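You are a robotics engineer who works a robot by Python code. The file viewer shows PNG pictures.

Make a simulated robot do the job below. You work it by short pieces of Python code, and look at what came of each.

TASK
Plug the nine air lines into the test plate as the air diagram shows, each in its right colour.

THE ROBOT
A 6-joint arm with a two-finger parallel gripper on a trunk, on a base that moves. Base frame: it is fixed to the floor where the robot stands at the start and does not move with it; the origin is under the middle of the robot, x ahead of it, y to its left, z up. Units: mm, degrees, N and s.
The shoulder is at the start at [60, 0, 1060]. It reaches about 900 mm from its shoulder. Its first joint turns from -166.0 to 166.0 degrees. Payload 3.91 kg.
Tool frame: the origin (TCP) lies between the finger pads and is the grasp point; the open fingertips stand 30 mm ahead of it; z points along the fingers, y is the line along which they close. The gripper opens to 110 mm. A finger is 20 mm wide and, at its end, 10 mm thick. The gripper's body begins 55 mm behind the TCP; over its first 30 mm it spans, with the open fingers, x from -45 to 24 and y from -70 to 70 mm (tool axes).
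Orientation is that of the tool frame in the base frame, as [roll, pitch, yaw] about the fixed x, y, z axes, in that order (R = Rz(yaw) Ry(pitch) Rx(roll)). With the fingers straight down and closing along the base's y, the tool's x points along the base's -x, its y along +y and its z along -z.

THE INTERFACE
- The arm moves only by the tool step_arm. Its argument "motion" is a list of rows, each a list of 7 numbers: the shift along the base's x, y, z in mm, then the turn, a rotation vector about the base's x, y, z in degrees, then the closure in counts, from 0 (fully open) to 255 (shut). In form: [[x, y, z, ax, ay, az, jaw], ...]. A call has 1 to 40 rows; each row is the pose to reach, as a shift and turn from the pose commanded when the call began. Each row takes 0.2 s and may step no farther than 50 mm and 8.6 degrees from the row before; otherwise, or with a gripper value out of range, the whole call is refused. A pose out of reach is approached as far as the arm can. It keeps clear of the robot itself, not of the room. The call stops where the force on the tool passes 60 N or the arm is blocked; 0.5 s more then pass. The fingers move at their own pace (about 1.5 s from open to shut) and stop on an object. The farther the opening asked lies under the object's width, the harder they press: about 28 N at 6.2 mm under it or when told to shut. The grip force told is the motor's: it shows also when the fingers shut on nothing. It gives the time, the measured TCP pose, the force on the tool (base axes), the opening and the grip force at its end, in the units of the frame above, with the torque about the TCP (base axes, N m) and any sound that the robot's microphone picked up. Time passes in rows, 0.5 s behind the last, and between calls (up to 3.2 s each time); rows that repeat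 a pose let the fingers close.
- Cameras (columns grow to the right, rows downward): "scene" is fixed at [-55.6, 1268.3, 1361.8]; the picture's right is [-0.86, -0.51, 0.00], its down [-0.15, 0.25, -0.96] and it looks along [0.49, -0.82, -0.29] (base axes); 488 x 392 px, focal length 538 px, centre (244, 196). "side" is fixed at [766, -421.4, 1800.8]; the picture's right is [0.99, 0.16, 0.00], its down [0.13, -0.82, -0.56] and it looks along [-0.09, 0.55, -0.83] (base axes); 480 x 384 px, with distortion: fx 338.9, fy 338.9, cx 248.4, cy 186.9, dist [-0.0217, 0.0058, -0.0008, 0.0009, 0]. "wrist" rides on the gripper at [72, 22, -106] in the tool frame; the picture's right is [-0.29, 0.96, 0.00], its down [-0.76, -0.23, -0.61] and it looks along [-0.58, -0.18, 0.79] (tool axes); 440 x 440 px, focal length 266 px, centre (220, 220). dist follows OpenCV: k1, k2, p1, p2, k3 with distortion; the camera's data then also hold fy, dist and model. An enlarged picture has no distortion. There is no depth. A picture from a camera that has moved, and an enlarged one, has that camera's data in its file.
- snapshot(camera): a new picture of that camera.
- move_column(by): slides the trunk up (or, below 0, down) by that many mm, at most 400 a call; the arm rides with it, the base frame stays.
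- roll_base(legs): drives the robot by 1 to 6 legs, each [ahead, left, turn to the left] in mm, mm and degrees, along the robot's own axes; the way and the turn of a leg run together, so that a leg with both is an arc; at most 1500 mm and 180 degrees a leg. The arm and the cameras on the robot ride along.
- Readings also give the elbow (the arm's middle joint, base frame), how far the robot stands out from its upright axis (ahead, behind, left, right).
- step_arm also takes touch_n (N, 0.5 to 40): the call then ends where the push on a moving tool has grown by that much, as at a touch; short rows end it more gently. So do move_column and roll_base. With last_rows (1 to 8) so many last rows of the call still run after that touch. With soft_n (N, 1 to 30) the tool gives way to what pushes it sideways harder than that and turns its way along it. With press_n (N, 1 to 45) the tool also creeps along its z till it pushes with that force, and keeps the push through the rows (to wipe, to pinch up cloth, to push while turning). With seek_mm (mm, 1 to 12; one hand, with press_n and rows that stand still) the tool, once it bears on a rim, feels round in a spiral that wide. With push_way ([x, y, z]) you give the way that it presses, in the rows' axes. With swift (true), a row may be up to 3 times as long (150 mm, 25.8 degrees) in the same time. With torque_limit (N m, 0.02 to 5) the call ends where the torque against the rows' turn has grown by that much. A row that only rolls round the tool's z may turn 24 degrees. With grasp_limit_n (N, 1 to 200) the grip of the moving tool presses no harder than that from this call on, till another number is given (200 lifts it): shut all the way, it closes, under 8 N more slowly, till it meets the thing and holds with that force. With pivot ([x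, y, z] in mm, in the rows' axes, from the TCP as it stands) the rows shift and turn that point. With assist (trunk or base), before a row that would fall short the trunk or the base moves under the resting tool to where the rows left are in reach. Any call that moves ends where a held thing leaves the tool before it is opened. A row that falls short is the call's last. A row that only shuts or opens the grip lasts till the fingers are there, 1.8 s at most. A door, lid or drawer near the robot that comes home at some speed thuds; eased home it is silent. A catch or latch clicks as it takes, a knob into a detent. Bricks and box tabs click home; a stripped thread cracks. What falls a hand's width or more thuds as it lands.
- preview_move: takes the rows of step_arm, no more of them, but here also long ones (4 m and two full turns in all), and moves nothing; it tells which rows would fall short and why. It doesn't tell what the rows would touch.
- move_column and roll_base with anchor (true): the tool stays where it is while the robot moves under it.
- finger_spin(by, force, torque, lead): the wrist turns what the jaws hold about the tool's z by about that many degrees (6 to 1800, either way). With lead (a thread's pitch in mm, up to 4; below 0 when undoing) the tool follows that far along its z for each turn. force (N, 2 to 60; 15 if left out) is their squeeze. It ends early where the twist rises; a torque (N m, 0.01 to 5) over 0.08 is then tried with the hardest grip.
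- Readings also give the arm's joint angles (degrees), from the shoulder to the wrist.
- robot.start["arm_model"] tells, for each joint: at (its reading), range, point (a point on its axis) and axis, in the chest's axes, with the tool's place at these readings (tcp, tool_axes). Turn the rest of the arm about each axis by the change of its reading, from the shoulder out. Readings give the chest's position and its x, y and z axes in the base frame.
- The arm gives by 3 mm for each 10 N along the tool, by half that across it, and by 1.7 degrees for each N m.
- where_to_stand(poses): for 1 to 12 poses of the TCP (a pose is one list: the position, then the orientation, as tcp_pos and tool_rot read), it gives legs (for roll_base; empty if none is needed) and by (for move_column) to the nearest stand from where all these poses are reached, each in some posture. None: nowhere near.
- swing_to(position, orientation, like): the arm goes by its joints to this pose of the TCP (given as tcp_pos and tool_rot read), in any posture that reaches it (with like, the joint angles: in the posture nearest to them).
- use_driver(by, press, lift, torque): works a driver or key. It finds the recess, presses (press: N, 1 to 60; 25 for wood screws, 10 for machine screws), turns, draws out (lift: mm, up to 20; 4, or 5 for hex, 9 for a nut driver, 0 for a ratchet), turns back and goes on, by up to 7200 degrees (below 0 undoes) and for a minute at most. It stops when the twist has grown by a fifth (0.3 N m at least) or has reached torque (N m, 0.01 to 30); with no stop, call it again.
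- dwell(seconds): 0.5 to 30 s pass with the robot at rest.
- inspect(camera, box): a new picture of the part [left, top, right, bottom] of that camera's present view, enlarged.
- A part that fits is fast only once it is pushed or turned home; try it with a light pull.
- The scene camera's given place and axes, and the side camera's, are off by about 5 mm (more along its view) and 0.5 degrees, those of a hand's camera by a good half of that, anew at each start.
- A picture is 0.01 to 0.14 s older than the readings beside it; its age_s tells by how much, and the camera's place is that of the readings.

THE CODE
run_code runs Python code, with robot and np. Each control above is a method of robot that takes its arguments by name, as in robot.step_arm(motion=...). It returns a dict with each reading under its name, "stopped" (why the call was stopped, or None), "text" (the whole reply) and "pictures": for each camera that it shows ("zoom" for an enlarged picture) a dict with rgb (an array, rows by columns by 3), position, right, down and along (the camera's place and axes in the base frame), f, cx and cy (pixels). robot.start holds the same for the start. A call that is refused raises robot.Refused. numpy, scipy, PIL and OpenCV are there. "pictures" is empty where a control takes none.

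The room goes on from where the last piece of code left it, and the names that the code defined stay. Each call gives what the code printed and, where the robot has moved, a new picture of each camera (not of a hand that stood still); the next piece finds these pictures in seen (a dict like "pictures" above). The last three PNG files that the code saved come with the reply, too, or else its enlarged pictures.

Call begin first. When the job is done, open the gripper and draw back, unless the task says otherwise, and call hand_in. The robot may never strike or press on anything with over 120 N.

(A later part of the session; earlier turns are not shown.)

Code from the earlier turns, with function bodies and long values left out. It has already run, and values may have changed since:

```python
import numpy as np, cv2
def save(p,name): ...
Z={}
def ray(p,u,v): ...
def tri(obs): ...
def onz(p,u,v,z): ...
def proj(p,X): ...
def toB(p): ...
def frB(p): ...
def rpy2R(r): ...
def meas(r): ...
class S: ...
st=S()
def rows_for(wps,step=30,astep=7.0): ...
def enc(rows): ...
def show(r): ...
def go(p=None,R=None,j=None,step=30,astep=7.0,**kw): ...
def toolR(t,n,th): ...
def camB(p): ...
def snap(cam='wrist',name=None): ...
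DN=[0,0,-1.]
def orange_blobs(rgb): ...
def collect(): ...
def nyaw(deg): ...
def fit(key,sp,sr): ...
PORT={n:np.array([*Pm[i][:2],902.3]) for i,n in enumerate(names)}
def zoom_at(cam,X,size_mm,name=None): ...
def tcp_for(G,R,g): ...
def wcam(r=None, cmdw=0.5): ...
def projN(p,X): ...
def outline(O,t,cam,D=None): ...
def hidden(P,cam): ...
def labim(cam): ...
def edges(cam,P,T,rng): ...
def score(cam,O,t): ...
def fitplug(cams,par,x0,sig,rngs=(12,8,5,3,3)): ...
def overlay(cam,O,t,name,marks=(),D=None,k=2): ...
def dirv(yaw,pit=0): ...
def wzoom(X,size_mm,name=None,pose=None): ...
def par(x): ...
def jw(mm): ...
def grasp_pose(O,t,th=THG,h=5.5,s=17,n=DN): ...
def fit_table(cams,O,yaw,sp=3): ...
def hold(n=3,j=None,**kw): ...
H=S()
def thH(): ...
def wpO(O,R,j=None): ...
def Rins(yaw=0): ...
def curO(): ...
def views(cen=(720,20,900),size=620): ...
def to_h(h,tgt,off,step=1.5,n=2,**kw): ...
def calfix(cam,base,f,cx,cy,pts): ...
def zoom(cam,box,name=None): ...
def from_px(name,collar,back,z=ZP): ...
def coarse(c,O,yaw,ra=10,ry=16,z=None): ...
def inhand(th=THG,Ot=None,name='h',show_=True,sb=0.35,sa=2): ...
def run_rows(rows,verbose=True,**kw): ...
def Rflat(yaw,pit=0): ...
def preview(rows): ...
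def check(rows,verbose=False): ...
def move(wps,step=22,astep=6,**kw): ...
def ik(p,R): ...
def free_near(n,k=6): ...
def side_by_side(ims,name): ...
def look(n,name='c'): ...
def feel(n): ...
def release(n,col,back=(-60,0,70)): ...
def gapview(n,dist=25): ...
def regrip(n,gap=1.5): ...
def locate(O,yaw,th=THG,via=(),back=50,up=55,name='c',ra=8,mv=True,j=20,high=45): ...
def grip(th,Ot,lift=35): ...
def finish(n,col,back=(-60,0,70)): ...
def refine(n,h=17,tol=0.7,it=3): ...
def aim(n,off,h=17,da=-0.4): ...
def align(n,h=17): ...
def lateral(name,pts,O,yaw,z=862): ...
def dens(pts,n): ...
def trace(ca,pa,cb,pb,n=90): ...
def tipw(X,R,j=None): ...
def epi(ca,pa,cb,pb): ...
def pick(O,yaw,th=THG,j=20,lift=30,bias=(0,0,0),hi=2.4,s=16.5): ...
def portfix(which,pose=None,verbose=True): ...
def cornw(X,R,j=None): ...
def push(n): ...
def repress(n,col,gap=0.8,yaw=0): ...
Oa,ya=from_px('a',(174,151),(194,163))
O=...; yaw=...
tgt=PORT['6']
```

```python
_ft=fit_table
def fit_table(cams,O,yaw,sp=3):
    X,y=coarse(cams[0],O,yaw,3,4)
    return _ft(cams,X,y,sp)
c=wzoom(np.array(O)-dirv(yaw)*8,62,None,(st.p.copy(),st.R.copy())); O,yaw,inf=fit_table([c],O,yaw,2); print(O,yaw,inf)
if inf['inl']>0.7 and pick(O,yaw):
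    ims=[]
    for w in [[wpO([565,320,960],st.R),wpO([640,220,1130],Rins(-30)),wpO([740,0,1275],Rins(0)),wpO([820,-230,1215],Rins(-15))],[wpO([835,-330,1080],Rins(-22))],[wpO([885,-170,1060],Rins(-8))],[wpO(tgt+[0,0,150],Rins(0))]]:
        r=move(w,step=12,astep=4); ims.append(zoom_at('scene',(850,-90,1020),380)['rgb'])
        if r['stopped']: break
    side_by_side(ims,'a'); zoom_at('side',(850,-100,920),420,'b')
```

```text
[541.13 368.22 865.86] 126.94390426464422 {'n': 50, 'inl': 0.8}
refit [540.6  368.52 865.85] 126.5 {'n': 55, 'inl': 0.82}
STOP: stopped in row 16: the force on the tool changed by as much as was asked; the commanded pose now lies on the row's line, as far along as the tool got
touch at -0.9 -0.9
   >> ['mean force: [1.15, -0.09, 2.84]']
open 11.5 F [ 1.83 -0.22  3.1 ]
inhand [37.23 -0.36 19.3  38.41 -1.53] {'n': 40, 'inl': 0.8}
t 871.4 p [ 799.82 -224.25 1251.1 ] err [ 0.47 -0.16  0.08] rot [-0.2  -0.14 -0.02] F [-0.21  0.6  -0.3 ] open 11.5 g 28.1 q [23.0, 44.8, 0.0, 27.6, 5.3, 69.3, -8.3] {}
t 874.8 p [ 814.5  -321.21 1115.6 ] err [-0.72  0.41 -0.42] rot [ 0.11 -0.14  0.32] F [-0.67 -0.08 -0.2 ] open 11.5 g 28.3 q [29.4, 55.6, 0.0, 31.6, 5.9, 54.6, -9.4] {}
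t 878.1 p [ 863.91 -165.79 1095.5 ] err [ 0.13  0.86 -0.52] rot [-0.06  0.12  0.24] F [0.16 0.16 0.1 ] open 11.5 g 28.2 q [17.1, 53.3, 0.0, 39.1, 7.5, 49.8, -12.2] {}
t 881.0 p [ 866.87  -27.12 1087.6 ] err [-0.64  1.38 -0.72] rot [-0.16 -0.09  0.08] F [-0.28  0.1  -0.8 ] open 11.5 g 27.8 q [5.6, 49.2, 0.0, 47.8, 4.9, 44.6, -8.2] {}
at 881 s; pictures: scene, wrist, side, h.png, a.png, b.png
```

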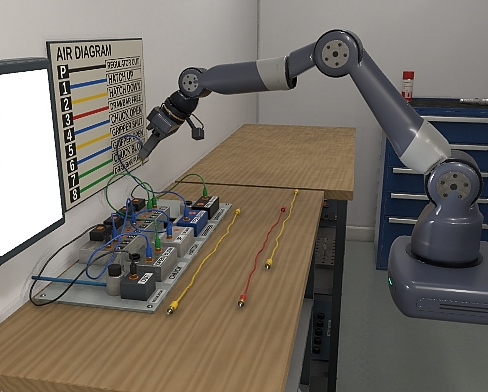

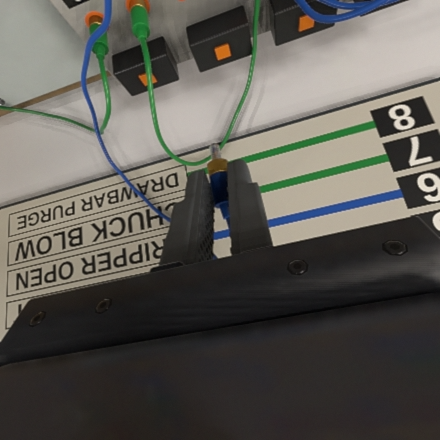

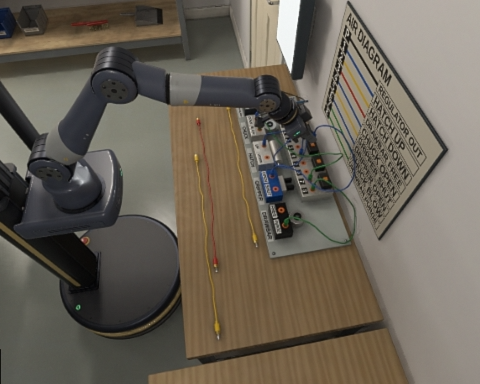

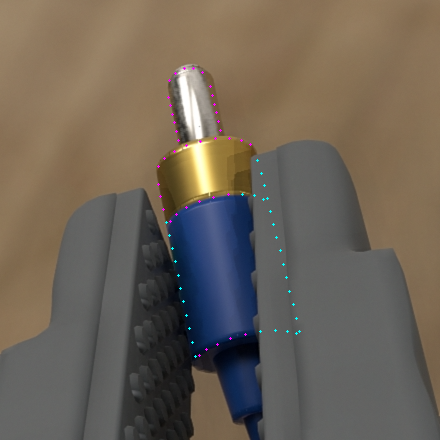

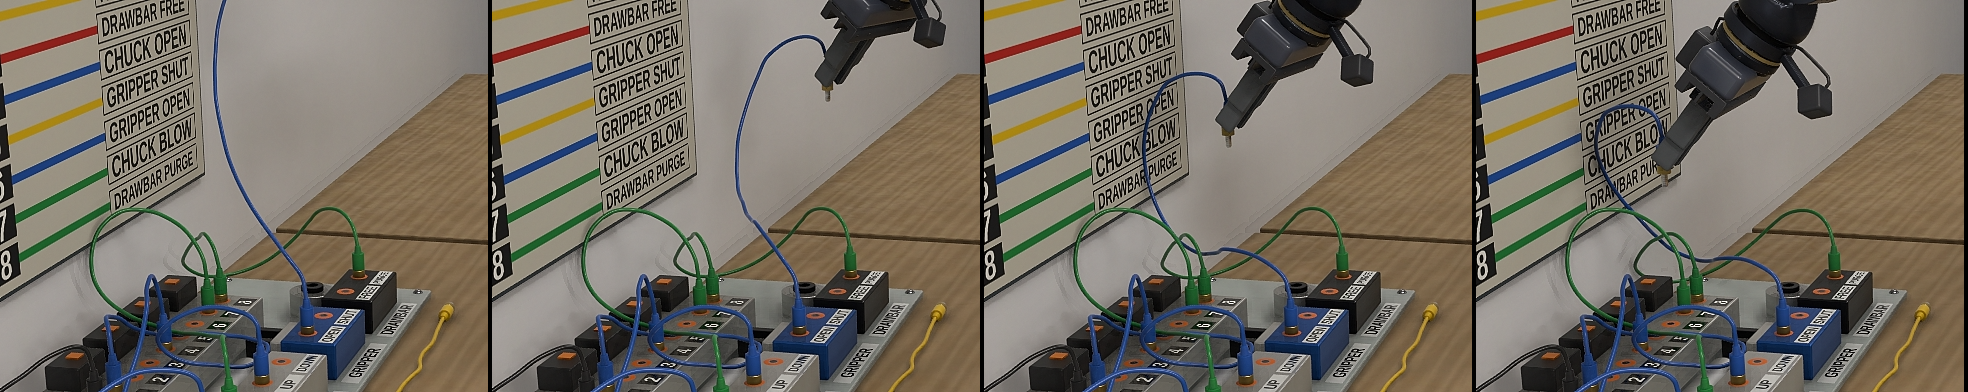

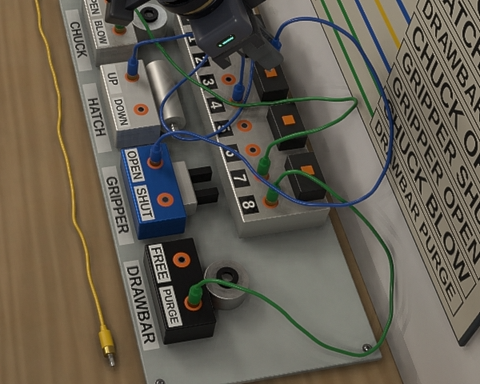

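```python
r=move([wpO(tgt+[0,2,80],Rins(-10)),wpO(tgt+[0,0,26],Rins(-10))],step=8,astep=3)
align('6')
```

```text
t 884.6 p [867.51 -24.7  962.9 ] err [-0.39  0.07 -1.42] rot [-0.14  0.13  0.48] F [-1.06  0.59 -0.1 ] open 11.5 g 27.8 q [3.2, 57.0, 0.0, 55.7, -8.1, 29.4, 11.9] {}
inhand [37.43 -0.16 18.98 40.28 -0.44] {'n': 39, 'inl': 0.87}
portfix ['6'] [-0.66  0.75 -1.12 -0.13  0.13  0.48] meas [-1.29  0.47 -1.92] res [0.1 0.1]
portfix ['6'] [-1.43  0.99 -0.87 -0.14  0.13  0.48] meas [-1.71  0.95 -1.26] res [0.  0.1]
portfix [] [-0.67  1.2  -1.33 -0.14  0.13  0.48] meas [-0.67  1.2  -1.33] res []
at 887 s; pictures: scene, wrist, side, c.png
```

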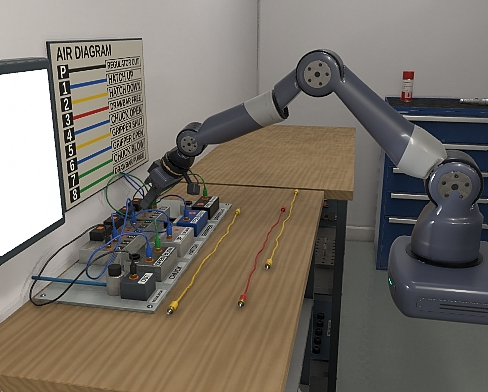

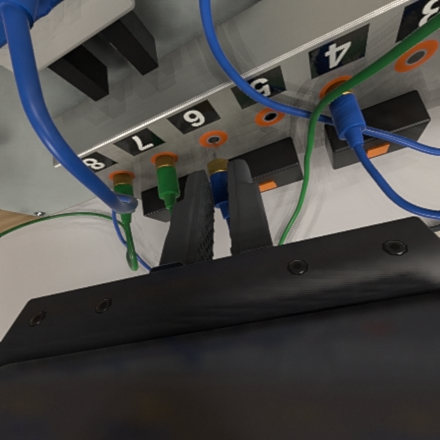

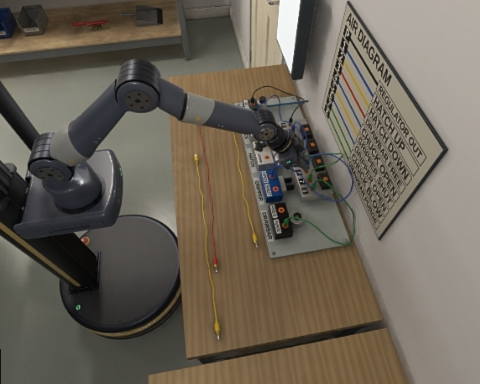

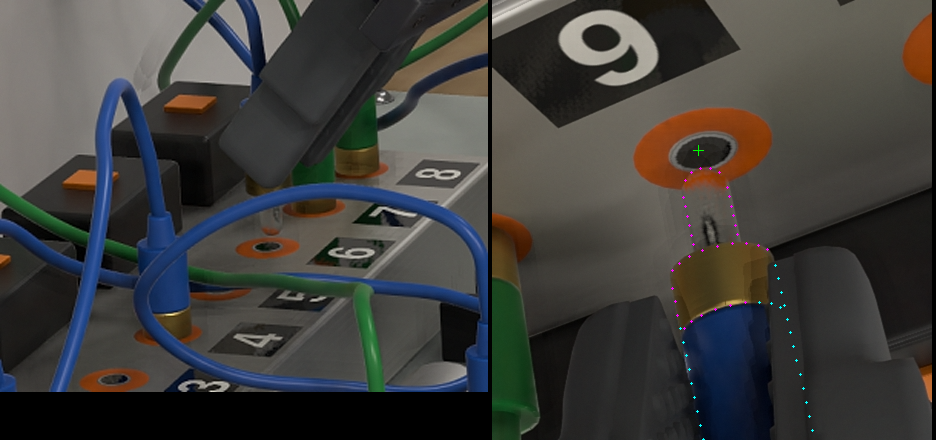

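```python
tip_t=H.O+H.t*12; tipw_=st.p+st.R@tip_t
H.t=np.array([np.sin(np.radians(41.5)),H.t[1],np.cos(np.radians(41.5))]); H.O=tip_t-H.t*12
R=Rins(-10); go(tipw_+[1.3,0,0.5]-R@tip_t,R,astep=1.5)
look('6')
```

```text
t 888.1 p [867.   -25.26 957.  ] err [-0.73  0.22  1.05] rot [-0.26  0.25  0.14] F [-0.15  0.48 -0.7 ] open 11.5 g 28.2 q [3.2, 57.1, 0.0, 58.6, -11.3, 23.6, 15.1] {}
at 888 s; pictures: scene, wrist, side, c.png
```

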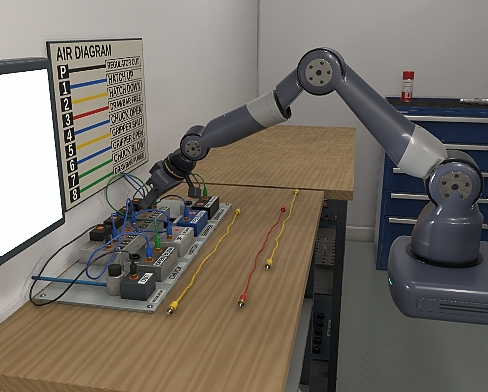

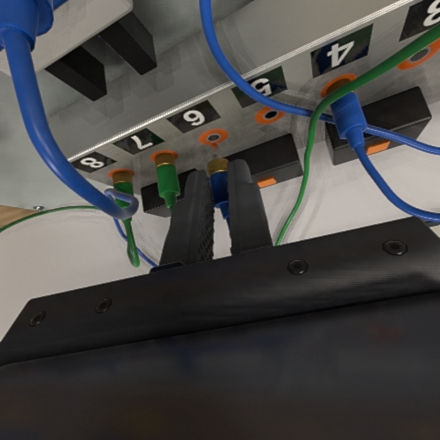

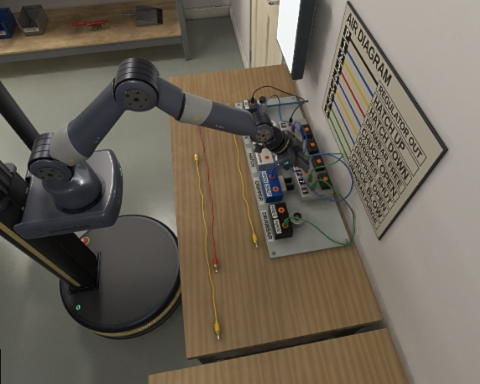

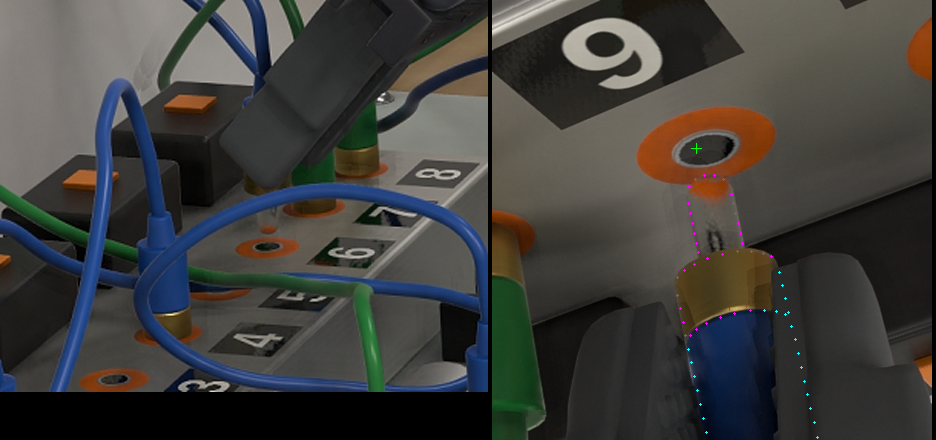

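```python
go(st.p+[0.5,0.3,-1],verbose=False)
finish('6','blue')
go([640,0,1080],verbose=False,touch_n=5)
zoom_at('side',(840,-20,920),330,'a'); zoom_at('scene',(850,-20,940),230,'b')
```

```text
STOP: stopped in row 10: the force on the tool changed by as much as was asked; the commanded pose now lies on the row's line, as far along as the tool got
felt at h 10.8 F [-1.12  2.84 -1.8 ]
   >> ['mean force: [-2.03, 1.62, 5.51]']
  cmd h 3.0 meas h 6.1 F [-1.59  2.69  5.5 ] open 11.5
   >> ['mean force: [-2.96, 1.64, 14.27]']
  cmd h -7.0 meas h 4.8 F [-1.64  1.96 14.3 ] open 11.5
   >> ['mean force: [-3.55, 1.03, 14.64]', 'heard: snap']
  cmd h -10.0 meas h 1.0 F [-3.43  1.11 14.3 ] open 11.5
   >> ['mean force: [-3.17, -0.6, 17.76]']
  cmd h -12.5 meas h 1.0 F [-2.41 -0.21 17.8 ] open 11.5
   >> ['mean force: [1.23, 3.36, -1.22]']
  cmd h -0.5 meas h 1.0 F [ 2.51  2.29 -2.2 ] open 11.5
   >> ['mean force: [2.41, 3.64, -4.61]']
  cmd h 1.2 meas h 0.5 F [ 3.21  2.47 -4.2 ] open 11.5
   >> ['mean force: [-4.12, 1.17, 18.56]']
  cmd h -12.5 meas h 0.2 F [-2.81  1.95 18.6 ] open 11.5
   >> ['mean force: [0.12, 2.18, 2.35]']
  cmd h -2.0 meas h 0.2 F [1.56 2.   2.4 ] open 11.5
SEATED 6
   >> ['mean force: [0.15, 0.69, 0.92]']
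t 913.6 p [ 792.26  -21.81 1031.  ] err [0.35 0.49 0.83] rot [-0.15  0.03  0.37] F [ 0.21 -0.6   0.2 ] open 19.6 g 0.1 q [3.4, 40.3, 0.0, 75.3, -10.7, 23.4, 14.4] {}
at 921 s; pictures: scene, wrist, side, d.png, a.png, b.png
```

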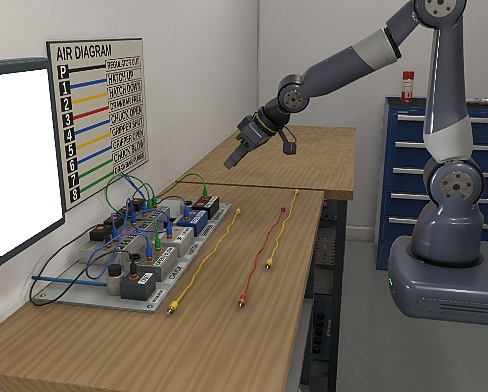

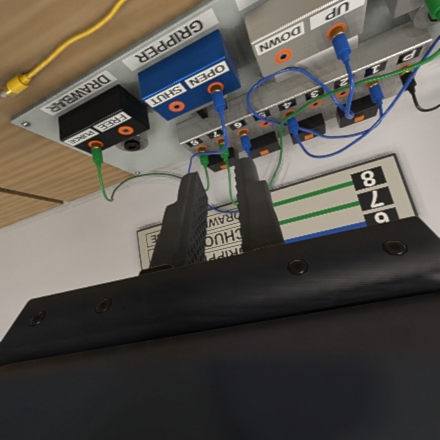

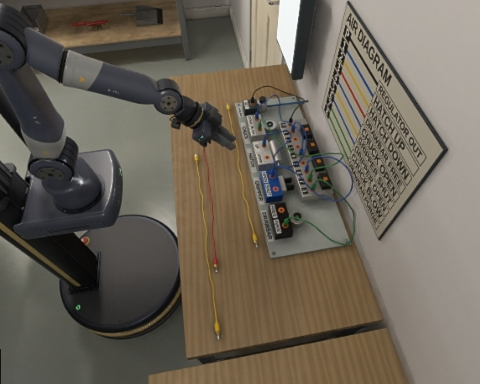

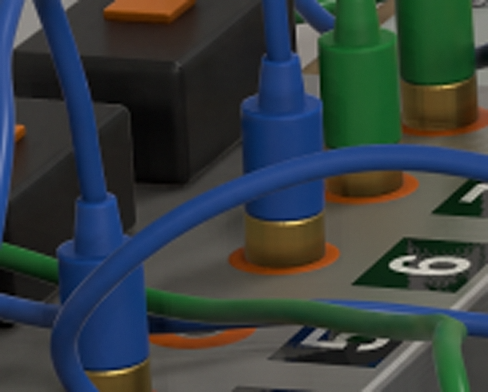

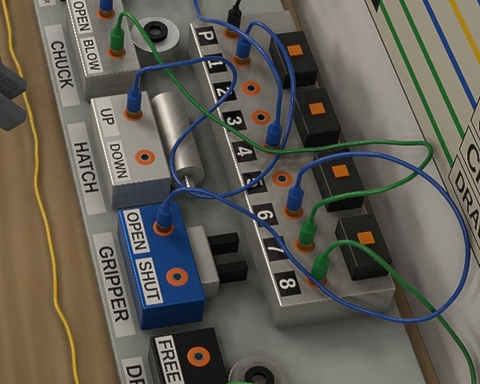

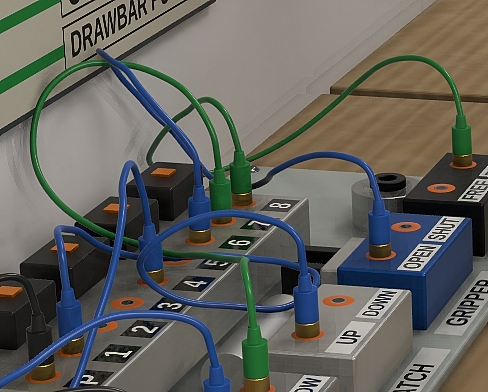

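```python
O,yaw=locate([537,135],90,ra=8,via=[([560,20,1070],Rins(-20),jw(20))])
Z['w']=wzoom([537,120,866],130,'w',(st.p.copy(),st.R.copy()))
```

```text
t 925.3 p [533.83  48.27 939.3 ] err [-3.17 -0.89 -2.1 ] rot [ 0.1  -0.23  0.07] F [-0.83 -0.24 -0.4 ] open 19.6 g 0.0 q [21.6, 43.7, 0.0, 99.3, 52.5, 74.0, 35.2] {}
plug [539.92 135.66 866.48] 89.5 {'n': 63, 'inl': 0.94}
at 925 s; pictures: scene, wrist, side, c.png, w.png
```

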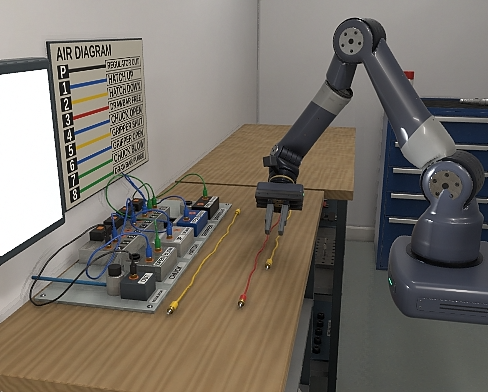

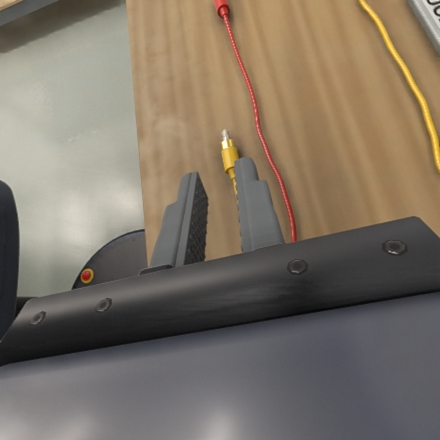

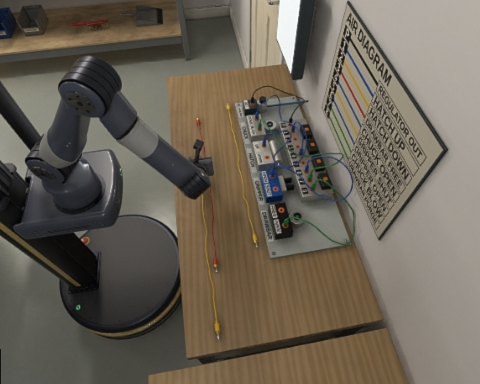

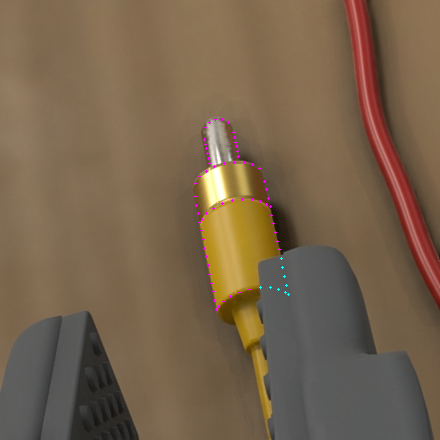

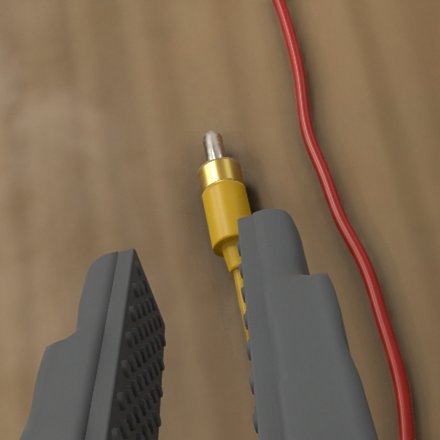

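```python
tgt=PORT['5']
if pick(O,yaw,s=17):
    r=move([wpO([545,80,970],st.R),wpO([680,-30,1050],Rins(-40)),wpO([810,-40,1060],Rins(0)),wpO(tgt+[0,0,135],Rins(0)),wpO(tgt+[1,-1,27],Rins(0))],step=12,astep=4)
    zoom_at('side',(700,-180,900),600,'a')
    align('5')
```

```text
refit [539.23 135.9  866.77] 89.4 {'n': 55, 'inl': 0.93}
STOP: stopped in row 13: the force on the tool changed by as much as was asked; the commanded pose now lies on the row's line, as far along as the tool got
touch at -0.6 -0.6
   >> ['mean force: [-0.85, -0.17, 2.12]']
open 11.6 F [-2.48  0.77  2.4 ]
inhand [35.37  0.01 19.39 35.18  0.16] {'n': 39, 'inl': 0.9}
t 949.1 p [870.06   4.95 964.6 ] err [-0.27 -1.21 -0.01] rot [-0.33 -0.02  0.17] F [-0.18  0.7   0.3 ] open 11.5 g 28.6 q [2.3, 57.9, 0.0, 52.7, 2.0, 34.2, -3.9] {}
inhand [35.53 -0.15 19.36 35.69 -0.94] {'n': 36, 'inl': 0.81}
portfix [] [-1.17 -0.81 -0.51 -0.33 -0.02  0.17] meas [-1.17 -0.81 -0.51] res []
portfix ['3'] [-1.04 -1.19 -0.92 -0.41 -0.02  0.  ] meas [-1.69  0.38 -1.27] res [-0.1  0.1]
portfix [] [-1.66 -0.54 -1.88 -0.41 -0.02  0.01] meas [-1.66 -0.54 -1.88] res []
at 951 s; pictures: scene, wrist, side, h.png, a.png, c.png
```

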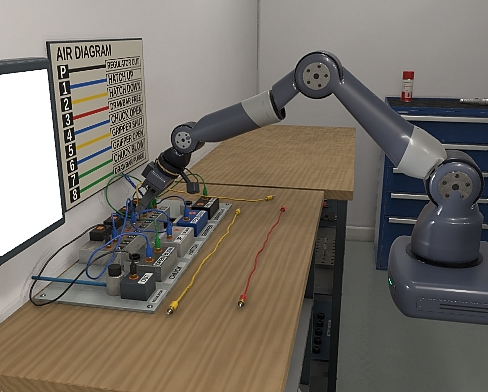

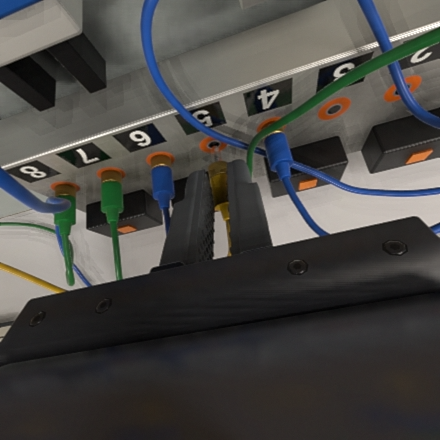

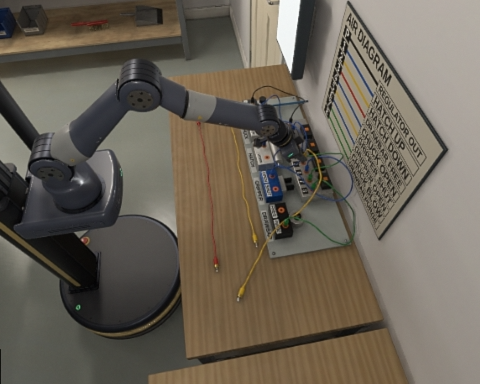

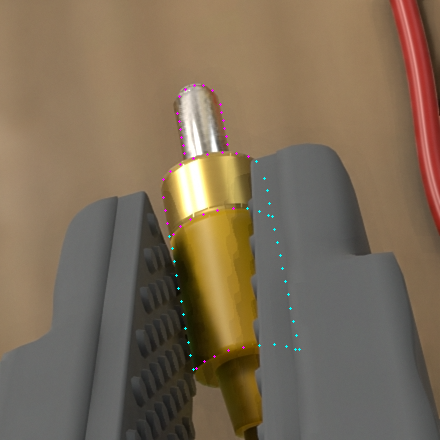

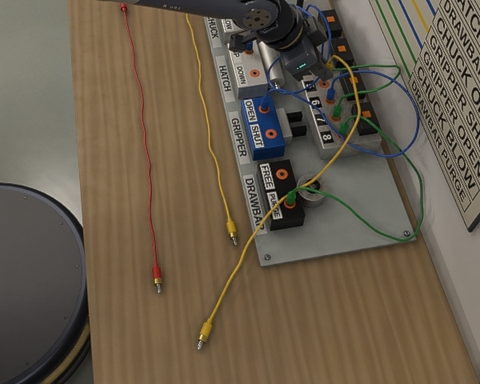

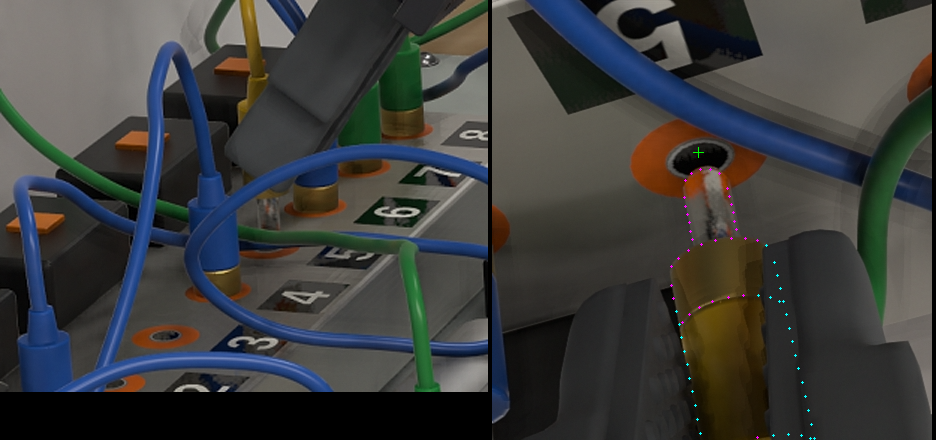

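```python
finish('5','yellow')
go([640,-60,1080],verbose=False,touch_n=5)
zoom_at('side',(720,-200,900),560,'a'); zoom_at('scene',(800,-100,940),330,'b')
```

```text
STOP: stopped in row 13: the force on the tool changed by as much as was asked; the commanded pose now lies on the row's line, as far along as the tool got
felt at h 8.2 F [ 0.23 -1.14  0.5 ]
   >> ['mean force: [0.61, -2.4, 3.57]']
  cmd h 3.0 meas h 7.2 F [ 0.43 -2.38  3.8 ] open 11.5
   >> ['mean force: [-1.14, -1.07, 10.41]', 'heard: snap']
  cmd h -7.0 meas h 2.9 F [-1.57 -0.82 10.1 ] open 11.5
   >> ['mean force: [-1.79, -1.76, 12.44]']
  cmd h -10.0 meas h 1.6 F [-3.27 -0.54 13.6 ] open 11.5
   >> ['mean force: [-2.55, -1.94, 16.76]']
  cmd h -12.5 meas h 1.6 F [-3.12 -1.02 17.5 ] open 11.5
   >> ['mean force: [1.05, -0.86, -2.32]']
  cmd h -0.5 meas h 1.3 F [ 0.11 -0.89 -2.2 ] open 11.5
   >> ['mean force: [0.17, -0.72, -6.07]']
  cmd h 1.2 meas h 1.3 F [-0.29 -0.53 -6.4 ] open 11.5
   >> ['mean force: [-4.06, -1.83, 15.73]']
  cmd h -12.5 meas h 1.4 F [-4.99  0.28 15.2 ] open 11.5
   >> ['mean force: [-0.17, -0.61, 1.54]']
  cmd h -2.0 meas h 0.9 F [-0.7  -1.98  2.4 ] open 11.5
SEATED 5
   >> ['mean force: [0.26, 0.03, 0.27]']
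t 976.0 p [ 794.53    8.25 1033.7 ] err [-1.4  -0.05  1.4 ] rot [0.16 0.08 0.02] F [-0.32 -0.31  0.2 ] open 20.7 g 0.1 q [2.5, 41.6, 0.0, 69.6, 2.9, 33.7, -4.5] {}
at 984 s; pictures: scene, wrist, side, d.png, a.png, b.png
```

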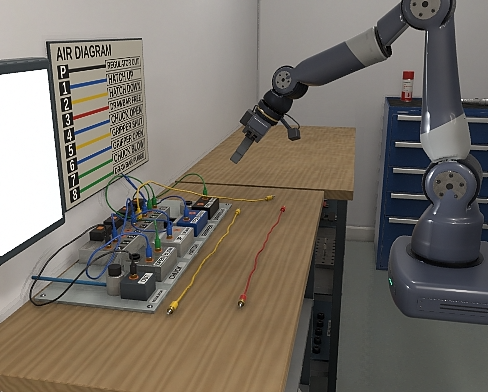

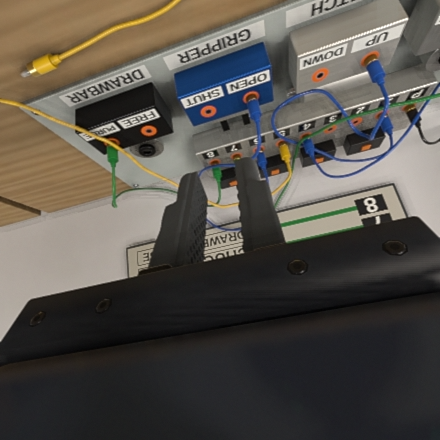

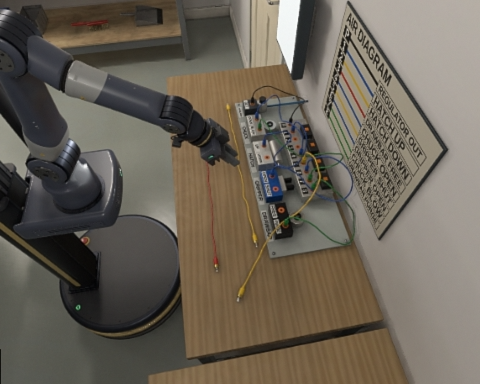

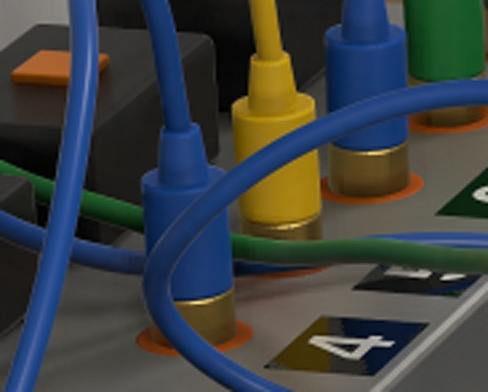

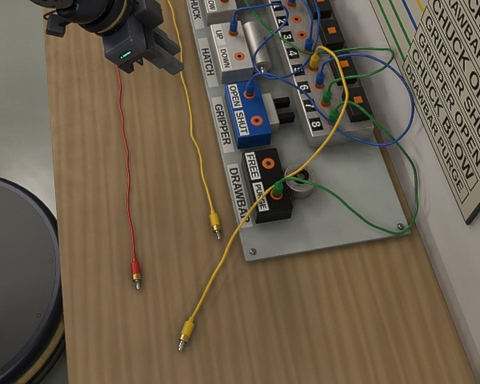

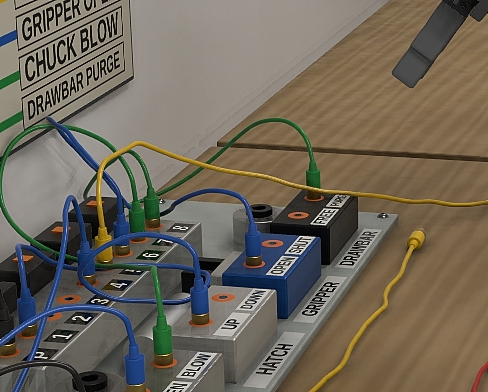

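```python
O,yaw=from_px('a',(184,340),(190,322)); print(O,yaw)
O,yaw=locate(O,yaw,ra=8,via=[([620,-200,1070],Rins(20),jw(20))],high=35)
tgt=PORT['GSHUT']
if pick(O,yaw):
    ims=[]
    for w in [[wpO([630,-370,960],st.R),wpO([680,-300,1080],Rins(15)),wpO([820,-310,1100],Rins(-15))],[wpO([830,-200,1050],Rins(-10))],[wpO([775,-90,1020],Rins(0))],[wpO(tgt+[0,0,60],Rins(0)),wpO(tgt+[0,0,26],Rins(0))]]:
        r=move(w,step=12,astep=4); ims.append(zoom_at('scene',(830,-120,980),340)['rgb'])
        if r['stopped']: break
    side_by_side(ims,'a'); zoom_at('side',(850,-100,920),420,'b')
```

```text
[ 608.7  -382.86  866.5 ] -117.97947550530881
t 988.2 p [ 648.54 -307.53  943.2 ] err [-0.43 -0.47  1.8 ] rot [-0.03  0.15 -0.08] F [-0.43  0.58  0.  ] open 20.7 g 0.1 q [18.3, 64.9, 0.0, 52.3, -54.7, 82.0, -62.4] {}
plug [ 609.66 -380.97  865.98] -121.6 {'n': 63, 'inl': 0.83}
refit [ 608.7  -381.12  866.08] -121.8 {'n': 53, 'inl': 0.87}
STOP: stopped in row 16: the force on the tool changed by as much as was asked; the commanded pose now lies on the row's line, as far along as the tool got
touch at -0.5 -0.5
   >> ['mean force: [1.47, -1.2, 2.56]']
open 12.0 F [ 1.01 -1.95  3.2 ]
inhand [37.56 -0.02 19.39 35.18  0.27] {'n': 43, 'inl': 0.81}
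t 1009.2 p [ 801.46 -304.71 1137.  ] err [ 0.29  0.23 -0.5 ] rot [-0.16  0.02  0.08] F [ 0.68 -0.77 -1.  ] open 12.0 g 27.8 q [29.8, 53.4, 0.0, 30.7, 9.7, 61.9, -17.0] {}
t 1011.7 p [ 810.  -195.5 1089.2] err [-0.79  1.1   1.7 ] rot [-0.25  0.02  0.23] F [0.93 0.52 0.2 ] open 12.0 g 28.1 q [20.9, 47.3, 0.0, 50.1, 8.5, 48.2, -14.9] {}
t 1014.2 p [ 754.63  -91.23 1056.3 ] err [-0.87 -1.25 -1.2 ] rot [-0.25  0.28  0.23] F [ 0.98 -0.24  0.3 ] open 12.0 g 27.8 q [14.1, 36.5, 0.0, 73.8, 13.5, 36.4, -23.0] {}
t 1016.3 p [753.55 -77.8  964.6 ] err [-2.1   0.62 -1.2 ] rot [-0.08 -0.12  0.24] F [ 0.01 -1.17  0.6 ] open 12.0 g 28.0 q [12.6, 43.6, 0.0, 80.1, 19.1, 22.9, -28.4] {}
at 1016 s; pictures: scene, wrist, side, h.png, a.png, b.png
```

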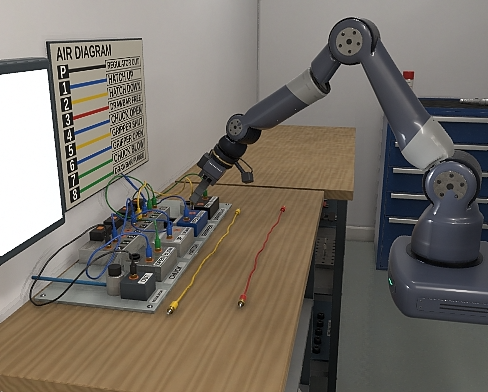

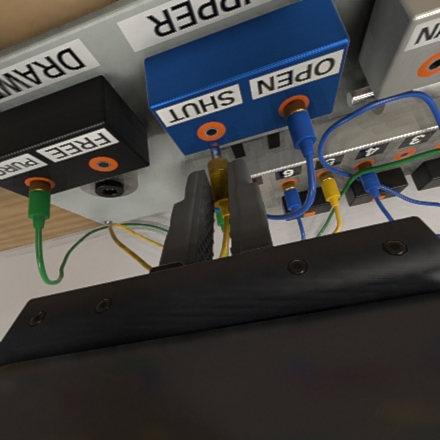

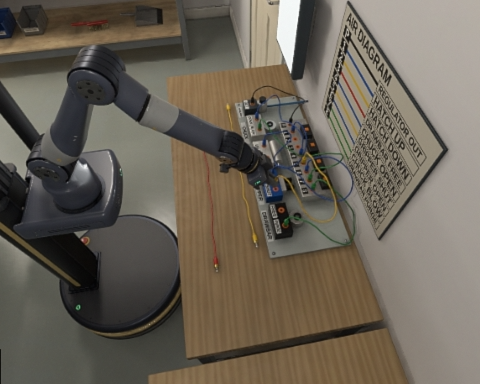

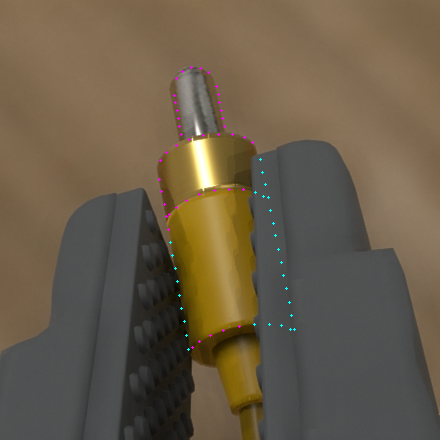

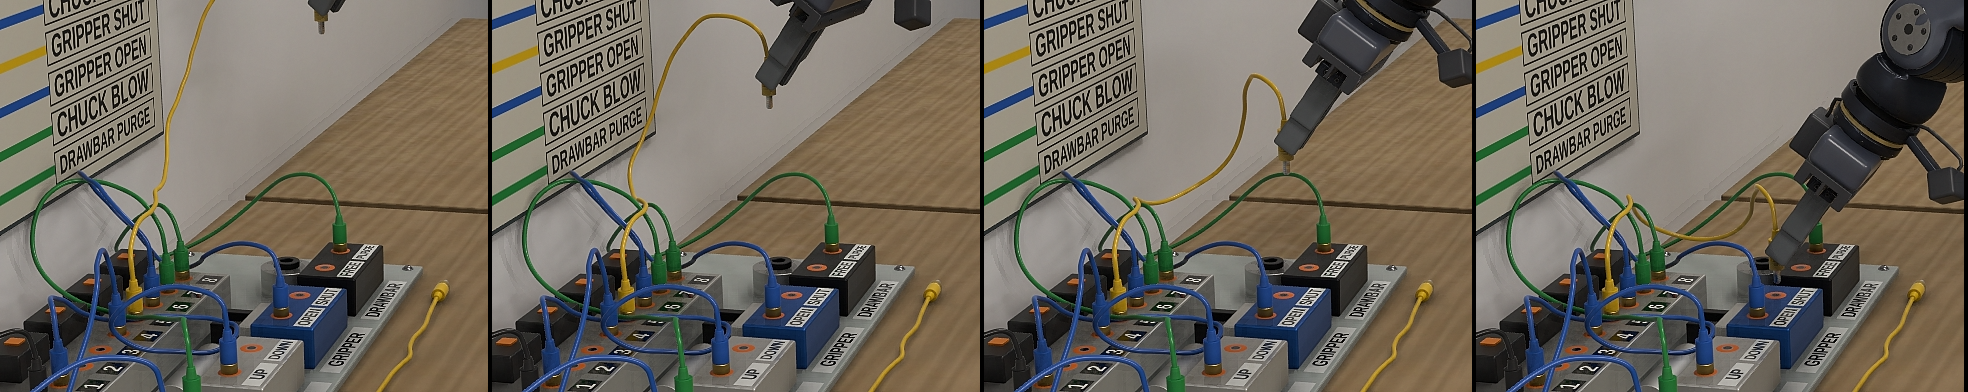

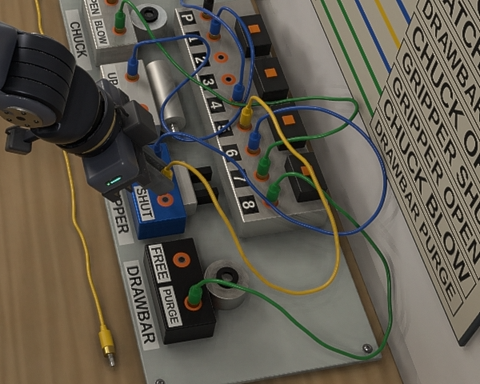

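```python
align('GSHUT'); finish('GSHUT','yellow')
go([620,-40,1080],verbose=False,touch_n=5)
zoom_at('side',(700,30,900),700,'a'); zoom_at('scene',(860,70,940),220,'b')
```

```text
inhand [37.96 -0.06 19.54 36.39 -0.12] {'n': 43, 'inl': 0.95}
portfix ['GSHUT', 'FREE', '3'] [-2.37  0.64 -0.94 -0.14 -0.09  0.23] meas [-3.    1.02 -1.7 ] res [ 0.3  0.3 -0.2  0.  -0.2 -0.3]
portfix ['GSHUT', 'FREE', '3'] [-1.68 -0.95 -1.   -0.11 -0.01  0.27] meas [-1.79 -0.17 -0.94] res [ 0.3 -0.  -0.3  0.1 -0.3 -0. ]
portfix ['FREE', '3'] [-1.71 -1.01 -0.64 -0.09 -0.02  0.34] meas [-1.26  0.46 -0.67] res [-0.1  0.  -0.  -0. ]
STOP: stopped in row 13: the force on the tool changed by as much as was asked; the commanded pose now lies on the row's line, as far along as the tool got
felt at h 8.6 F [ 0.42  0.28 -0.6 ]
   >> ['mean force: [-2.03, -0.32, 4.4]']
  cmd h 3.0 meas h 7.3 F [-1.5  -0.64  4.1 ] open 11.9
   >> ['mean force: [-3.19, -0.45, 10.77]', 'heard: snap']
  cmd h -7.0 meas h 1.0 F [-3.06  0.66 10.6 ] open 11.9
   >> ['mean force: [-1.98, 0.49, 15.87]']
  cmd h -10.0 meas h 1.0 F [-1.18  1.16 15.3 ] open 11.9
   >> ['mean force: [-1.34, -0.91, -0.53]']
  cmd h -0.5 meas h 2.0 F [-1.22 -1.05  0.1 ] open 11.9
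   >> ['mean force: [-0.25, -0.32, -6.53]']
  cmd h 1.2 meas h 2.0 F [-0.9  -0.74 -6.5 ] open 11.9
   >> ['mean force: [-2.95, -0.02, 15.43]']
  cmd h -10.0 meas h 0.2 F [-1.59  1.2  15.5 ] open 11.9
   >> ['mean force: [-0.34, 0.28, 2.4]']
  cmd h -2.0 meas h 0.2 F [-0.52 -0.56  2.9 ] open 11.9
SEATED GSHUT
   >> ['mean force: [-0.02, -0.11, 0.69]']
t 1042.1 p [ 681.24  -76.81 1036.5 ] err [-1.54  1.11  2.  ] rot [-0.33  0.18  0.17] F [-0.15 -1.01 -0.1 ] open 19.6 g 0.2 q [14.7, 28.0, 0.0, 91.4, 18.1, 27.6, -28.7] {}
at 1046 s; pictures: scene, wrist, side, d.png, a.png, b.png
```

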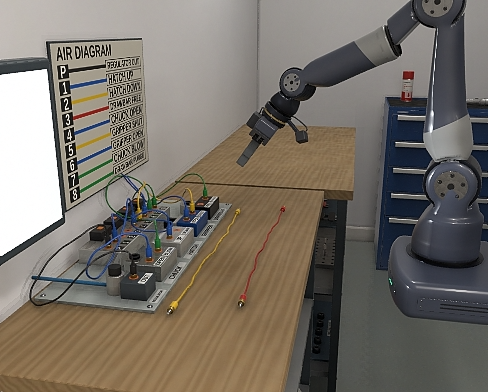

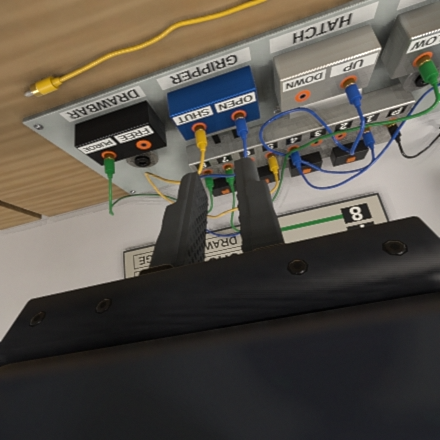

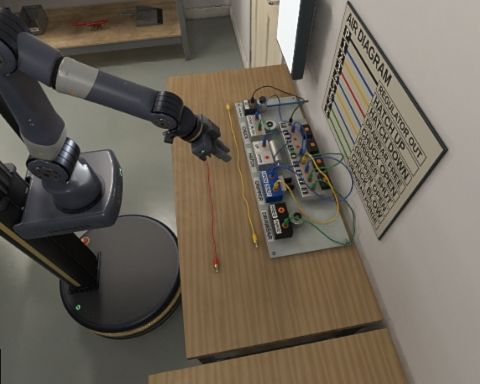

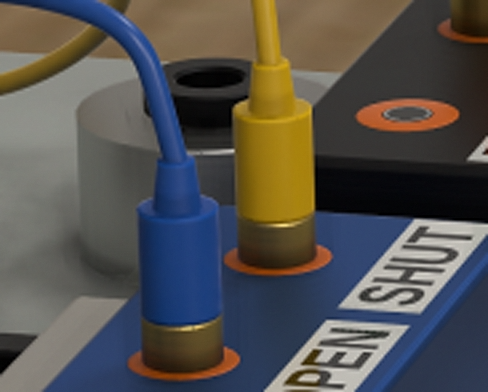

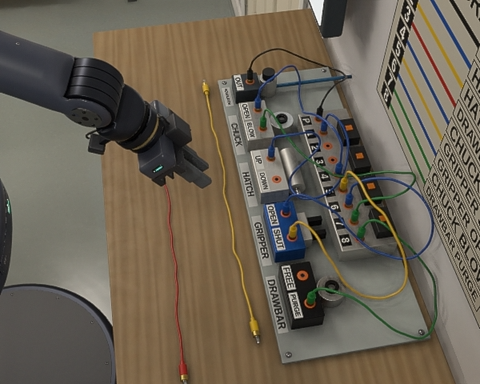

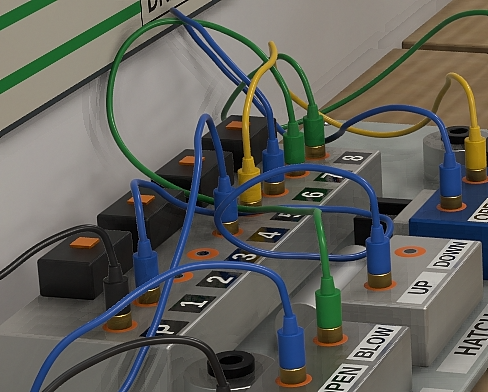

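```python
O,yaw=locate([560,302],90,ra=10,via=[([590,150,1070],Rins(-20),jw(20))])
tgt=PORT['3']
if pick(O,yaw,s=17):
    r=move([wpO([565,250,970],st.R),wpO([680,110,1070],Rins(-40)),wpO([820,60,1090],Rins(0)),wpO(tgt+[11,0,150],Rins(0)),wpO(tgt+[11,0,100],Rins(0))],step=12,astep=4)
    zoom_at('side',(700,-120,900),600,'a')
    X=tgt+[0,0,75]; side_by_side([wzoom(X,110,None,(st.p.copy(),st.R.copy()))['rgb'],zoom_at('scene',X,150)['rgb']],'b')
```

```text
t 1051.4 p [559.18 215.71 940.5 ] err [-0.82 -0.45 -0.9 ] rot [ 0.   -0.06  0.32] F [-0.38 -0.18 -0.2 ] open 19.6 g 0.0 q [-2.5, 43.3, 0.0, 99.9, 68.8, 61.4, 42.8] {}
plug [561.66 312.6  866.46] 92.0 {'n': 72, 'inl': 0.94}
refit [561.54 311.81 866.54] 92.5 {'n': 54, 'inl': 0.94}
STOP: stopped in row 12: the force on the tool changed by as much as was asked; the commanded pose now lies on the row's line, as far along as the tool got
touch at -0.7 -0.7
   >> ['mean force: [-0.88, -1.14, 2.53]']
open 11.9 F [-1.25 -1.15  3.  ]
inhand [36.27  0.16 19.45 35.08  0.39] {'n': 41, 'inl': 0.95}
t 1075.4 p [ 879.53   79.04 1039.3 ] err [-0.61 -0.06  0.75] rot [-0.25 -0.12 -0.07] F [ 0.82 -0.08  1.1 ] open 11.8 g 28.1 q [-4.7, 55.1, 0.0, 44.5, -4.0, 45.4, 6.5] {}
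at 1075 s; pictures: scene, wrist, side, h.png, a.png, b.png
```

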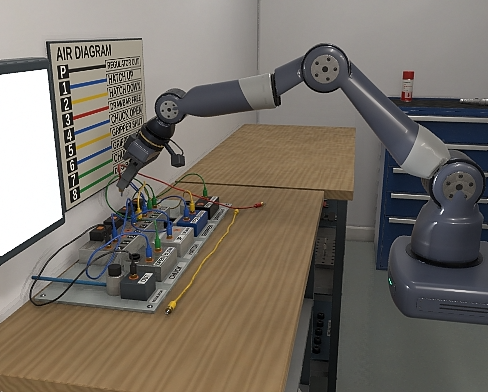

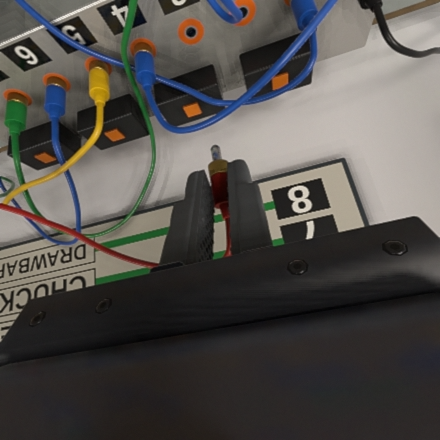

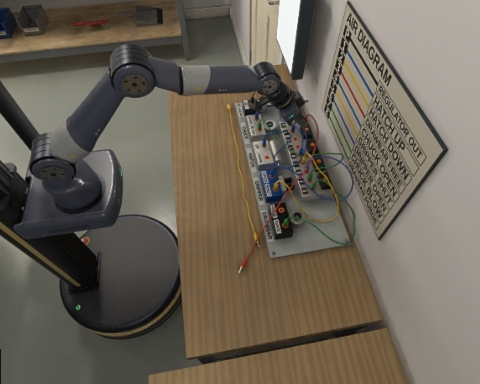

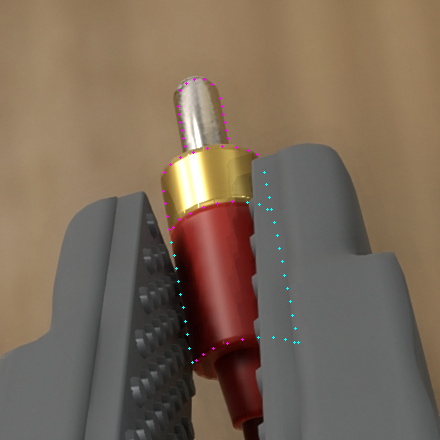

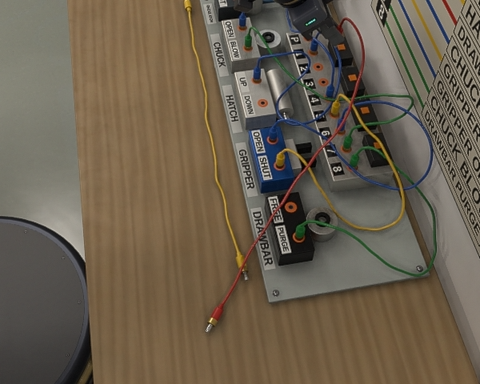

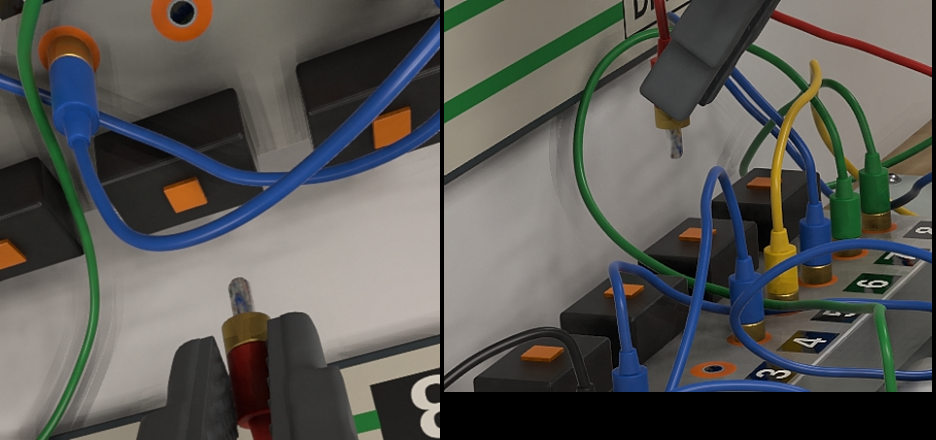

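```python
r=move([wpO(tgt+[11,0,58],Rins(0)),wpO(tgt+[2,0,42],Rins(0))],step=5,touch_n=3)
X=tgt+[0,0,35]; ims=[wzoom(X,110,None,(st.p.copy(),st.R.copy()))['rgb'],zoom_at('scene',X,150)['rgb']]
if not r['stopped']:
    r=move([wpO(tgt+[0,0,26],Rins(0))],step=4,touch_n=3)
    align('3')
side_by_side(ims,'b')
```

```text
t 1078.5 p [869.97  78.71 980.6 ] err [-1.16 -0.39  0.05] rot [-0.25 -0.12 -0.07] F [-1.    0.78  0.4 ] open 11.8 g 28.5 q [-4.8, 57.1, 0.0, 51.2, -4.8, 36.7, 7.6] {}
t 1080.1 p [869.64  79.57 964.5 ] err [ 0.51  0.47 -0.05] rot [-0.25 -0.12 -0.07] F [-0.66  0.23  0.5 ] open 11.8 g 27.7 q [-4.8, 57.9, 0.0, 52.4, -5.1, 34.6, 8.0] {}
inhand [36.68  0.07 19.22 37.14  0.32] {'n': 41, 'inl': 0.85}
portfix ['2'] [-0.19  0.32 -0.35 -0.25 -0.12 -0.07] meas [-0.39  0.87 -0.55] res [-0.1  0. ]
portfix ['2'] [-0.74  0.28  0.2  -0.25 -0.12 -0.07] meas [-0.31  0.48  0.9 ] res [-0.1 -0.1]
portfix ['2'] [-0.88  0.12 -0.73 -0.24 -0.12 -0.08] meas [-1.56  1.01 -1.73] res [-0.1  0.1]
at 1082 s; pictures: scene, wrist, side, c.png, b.png
```

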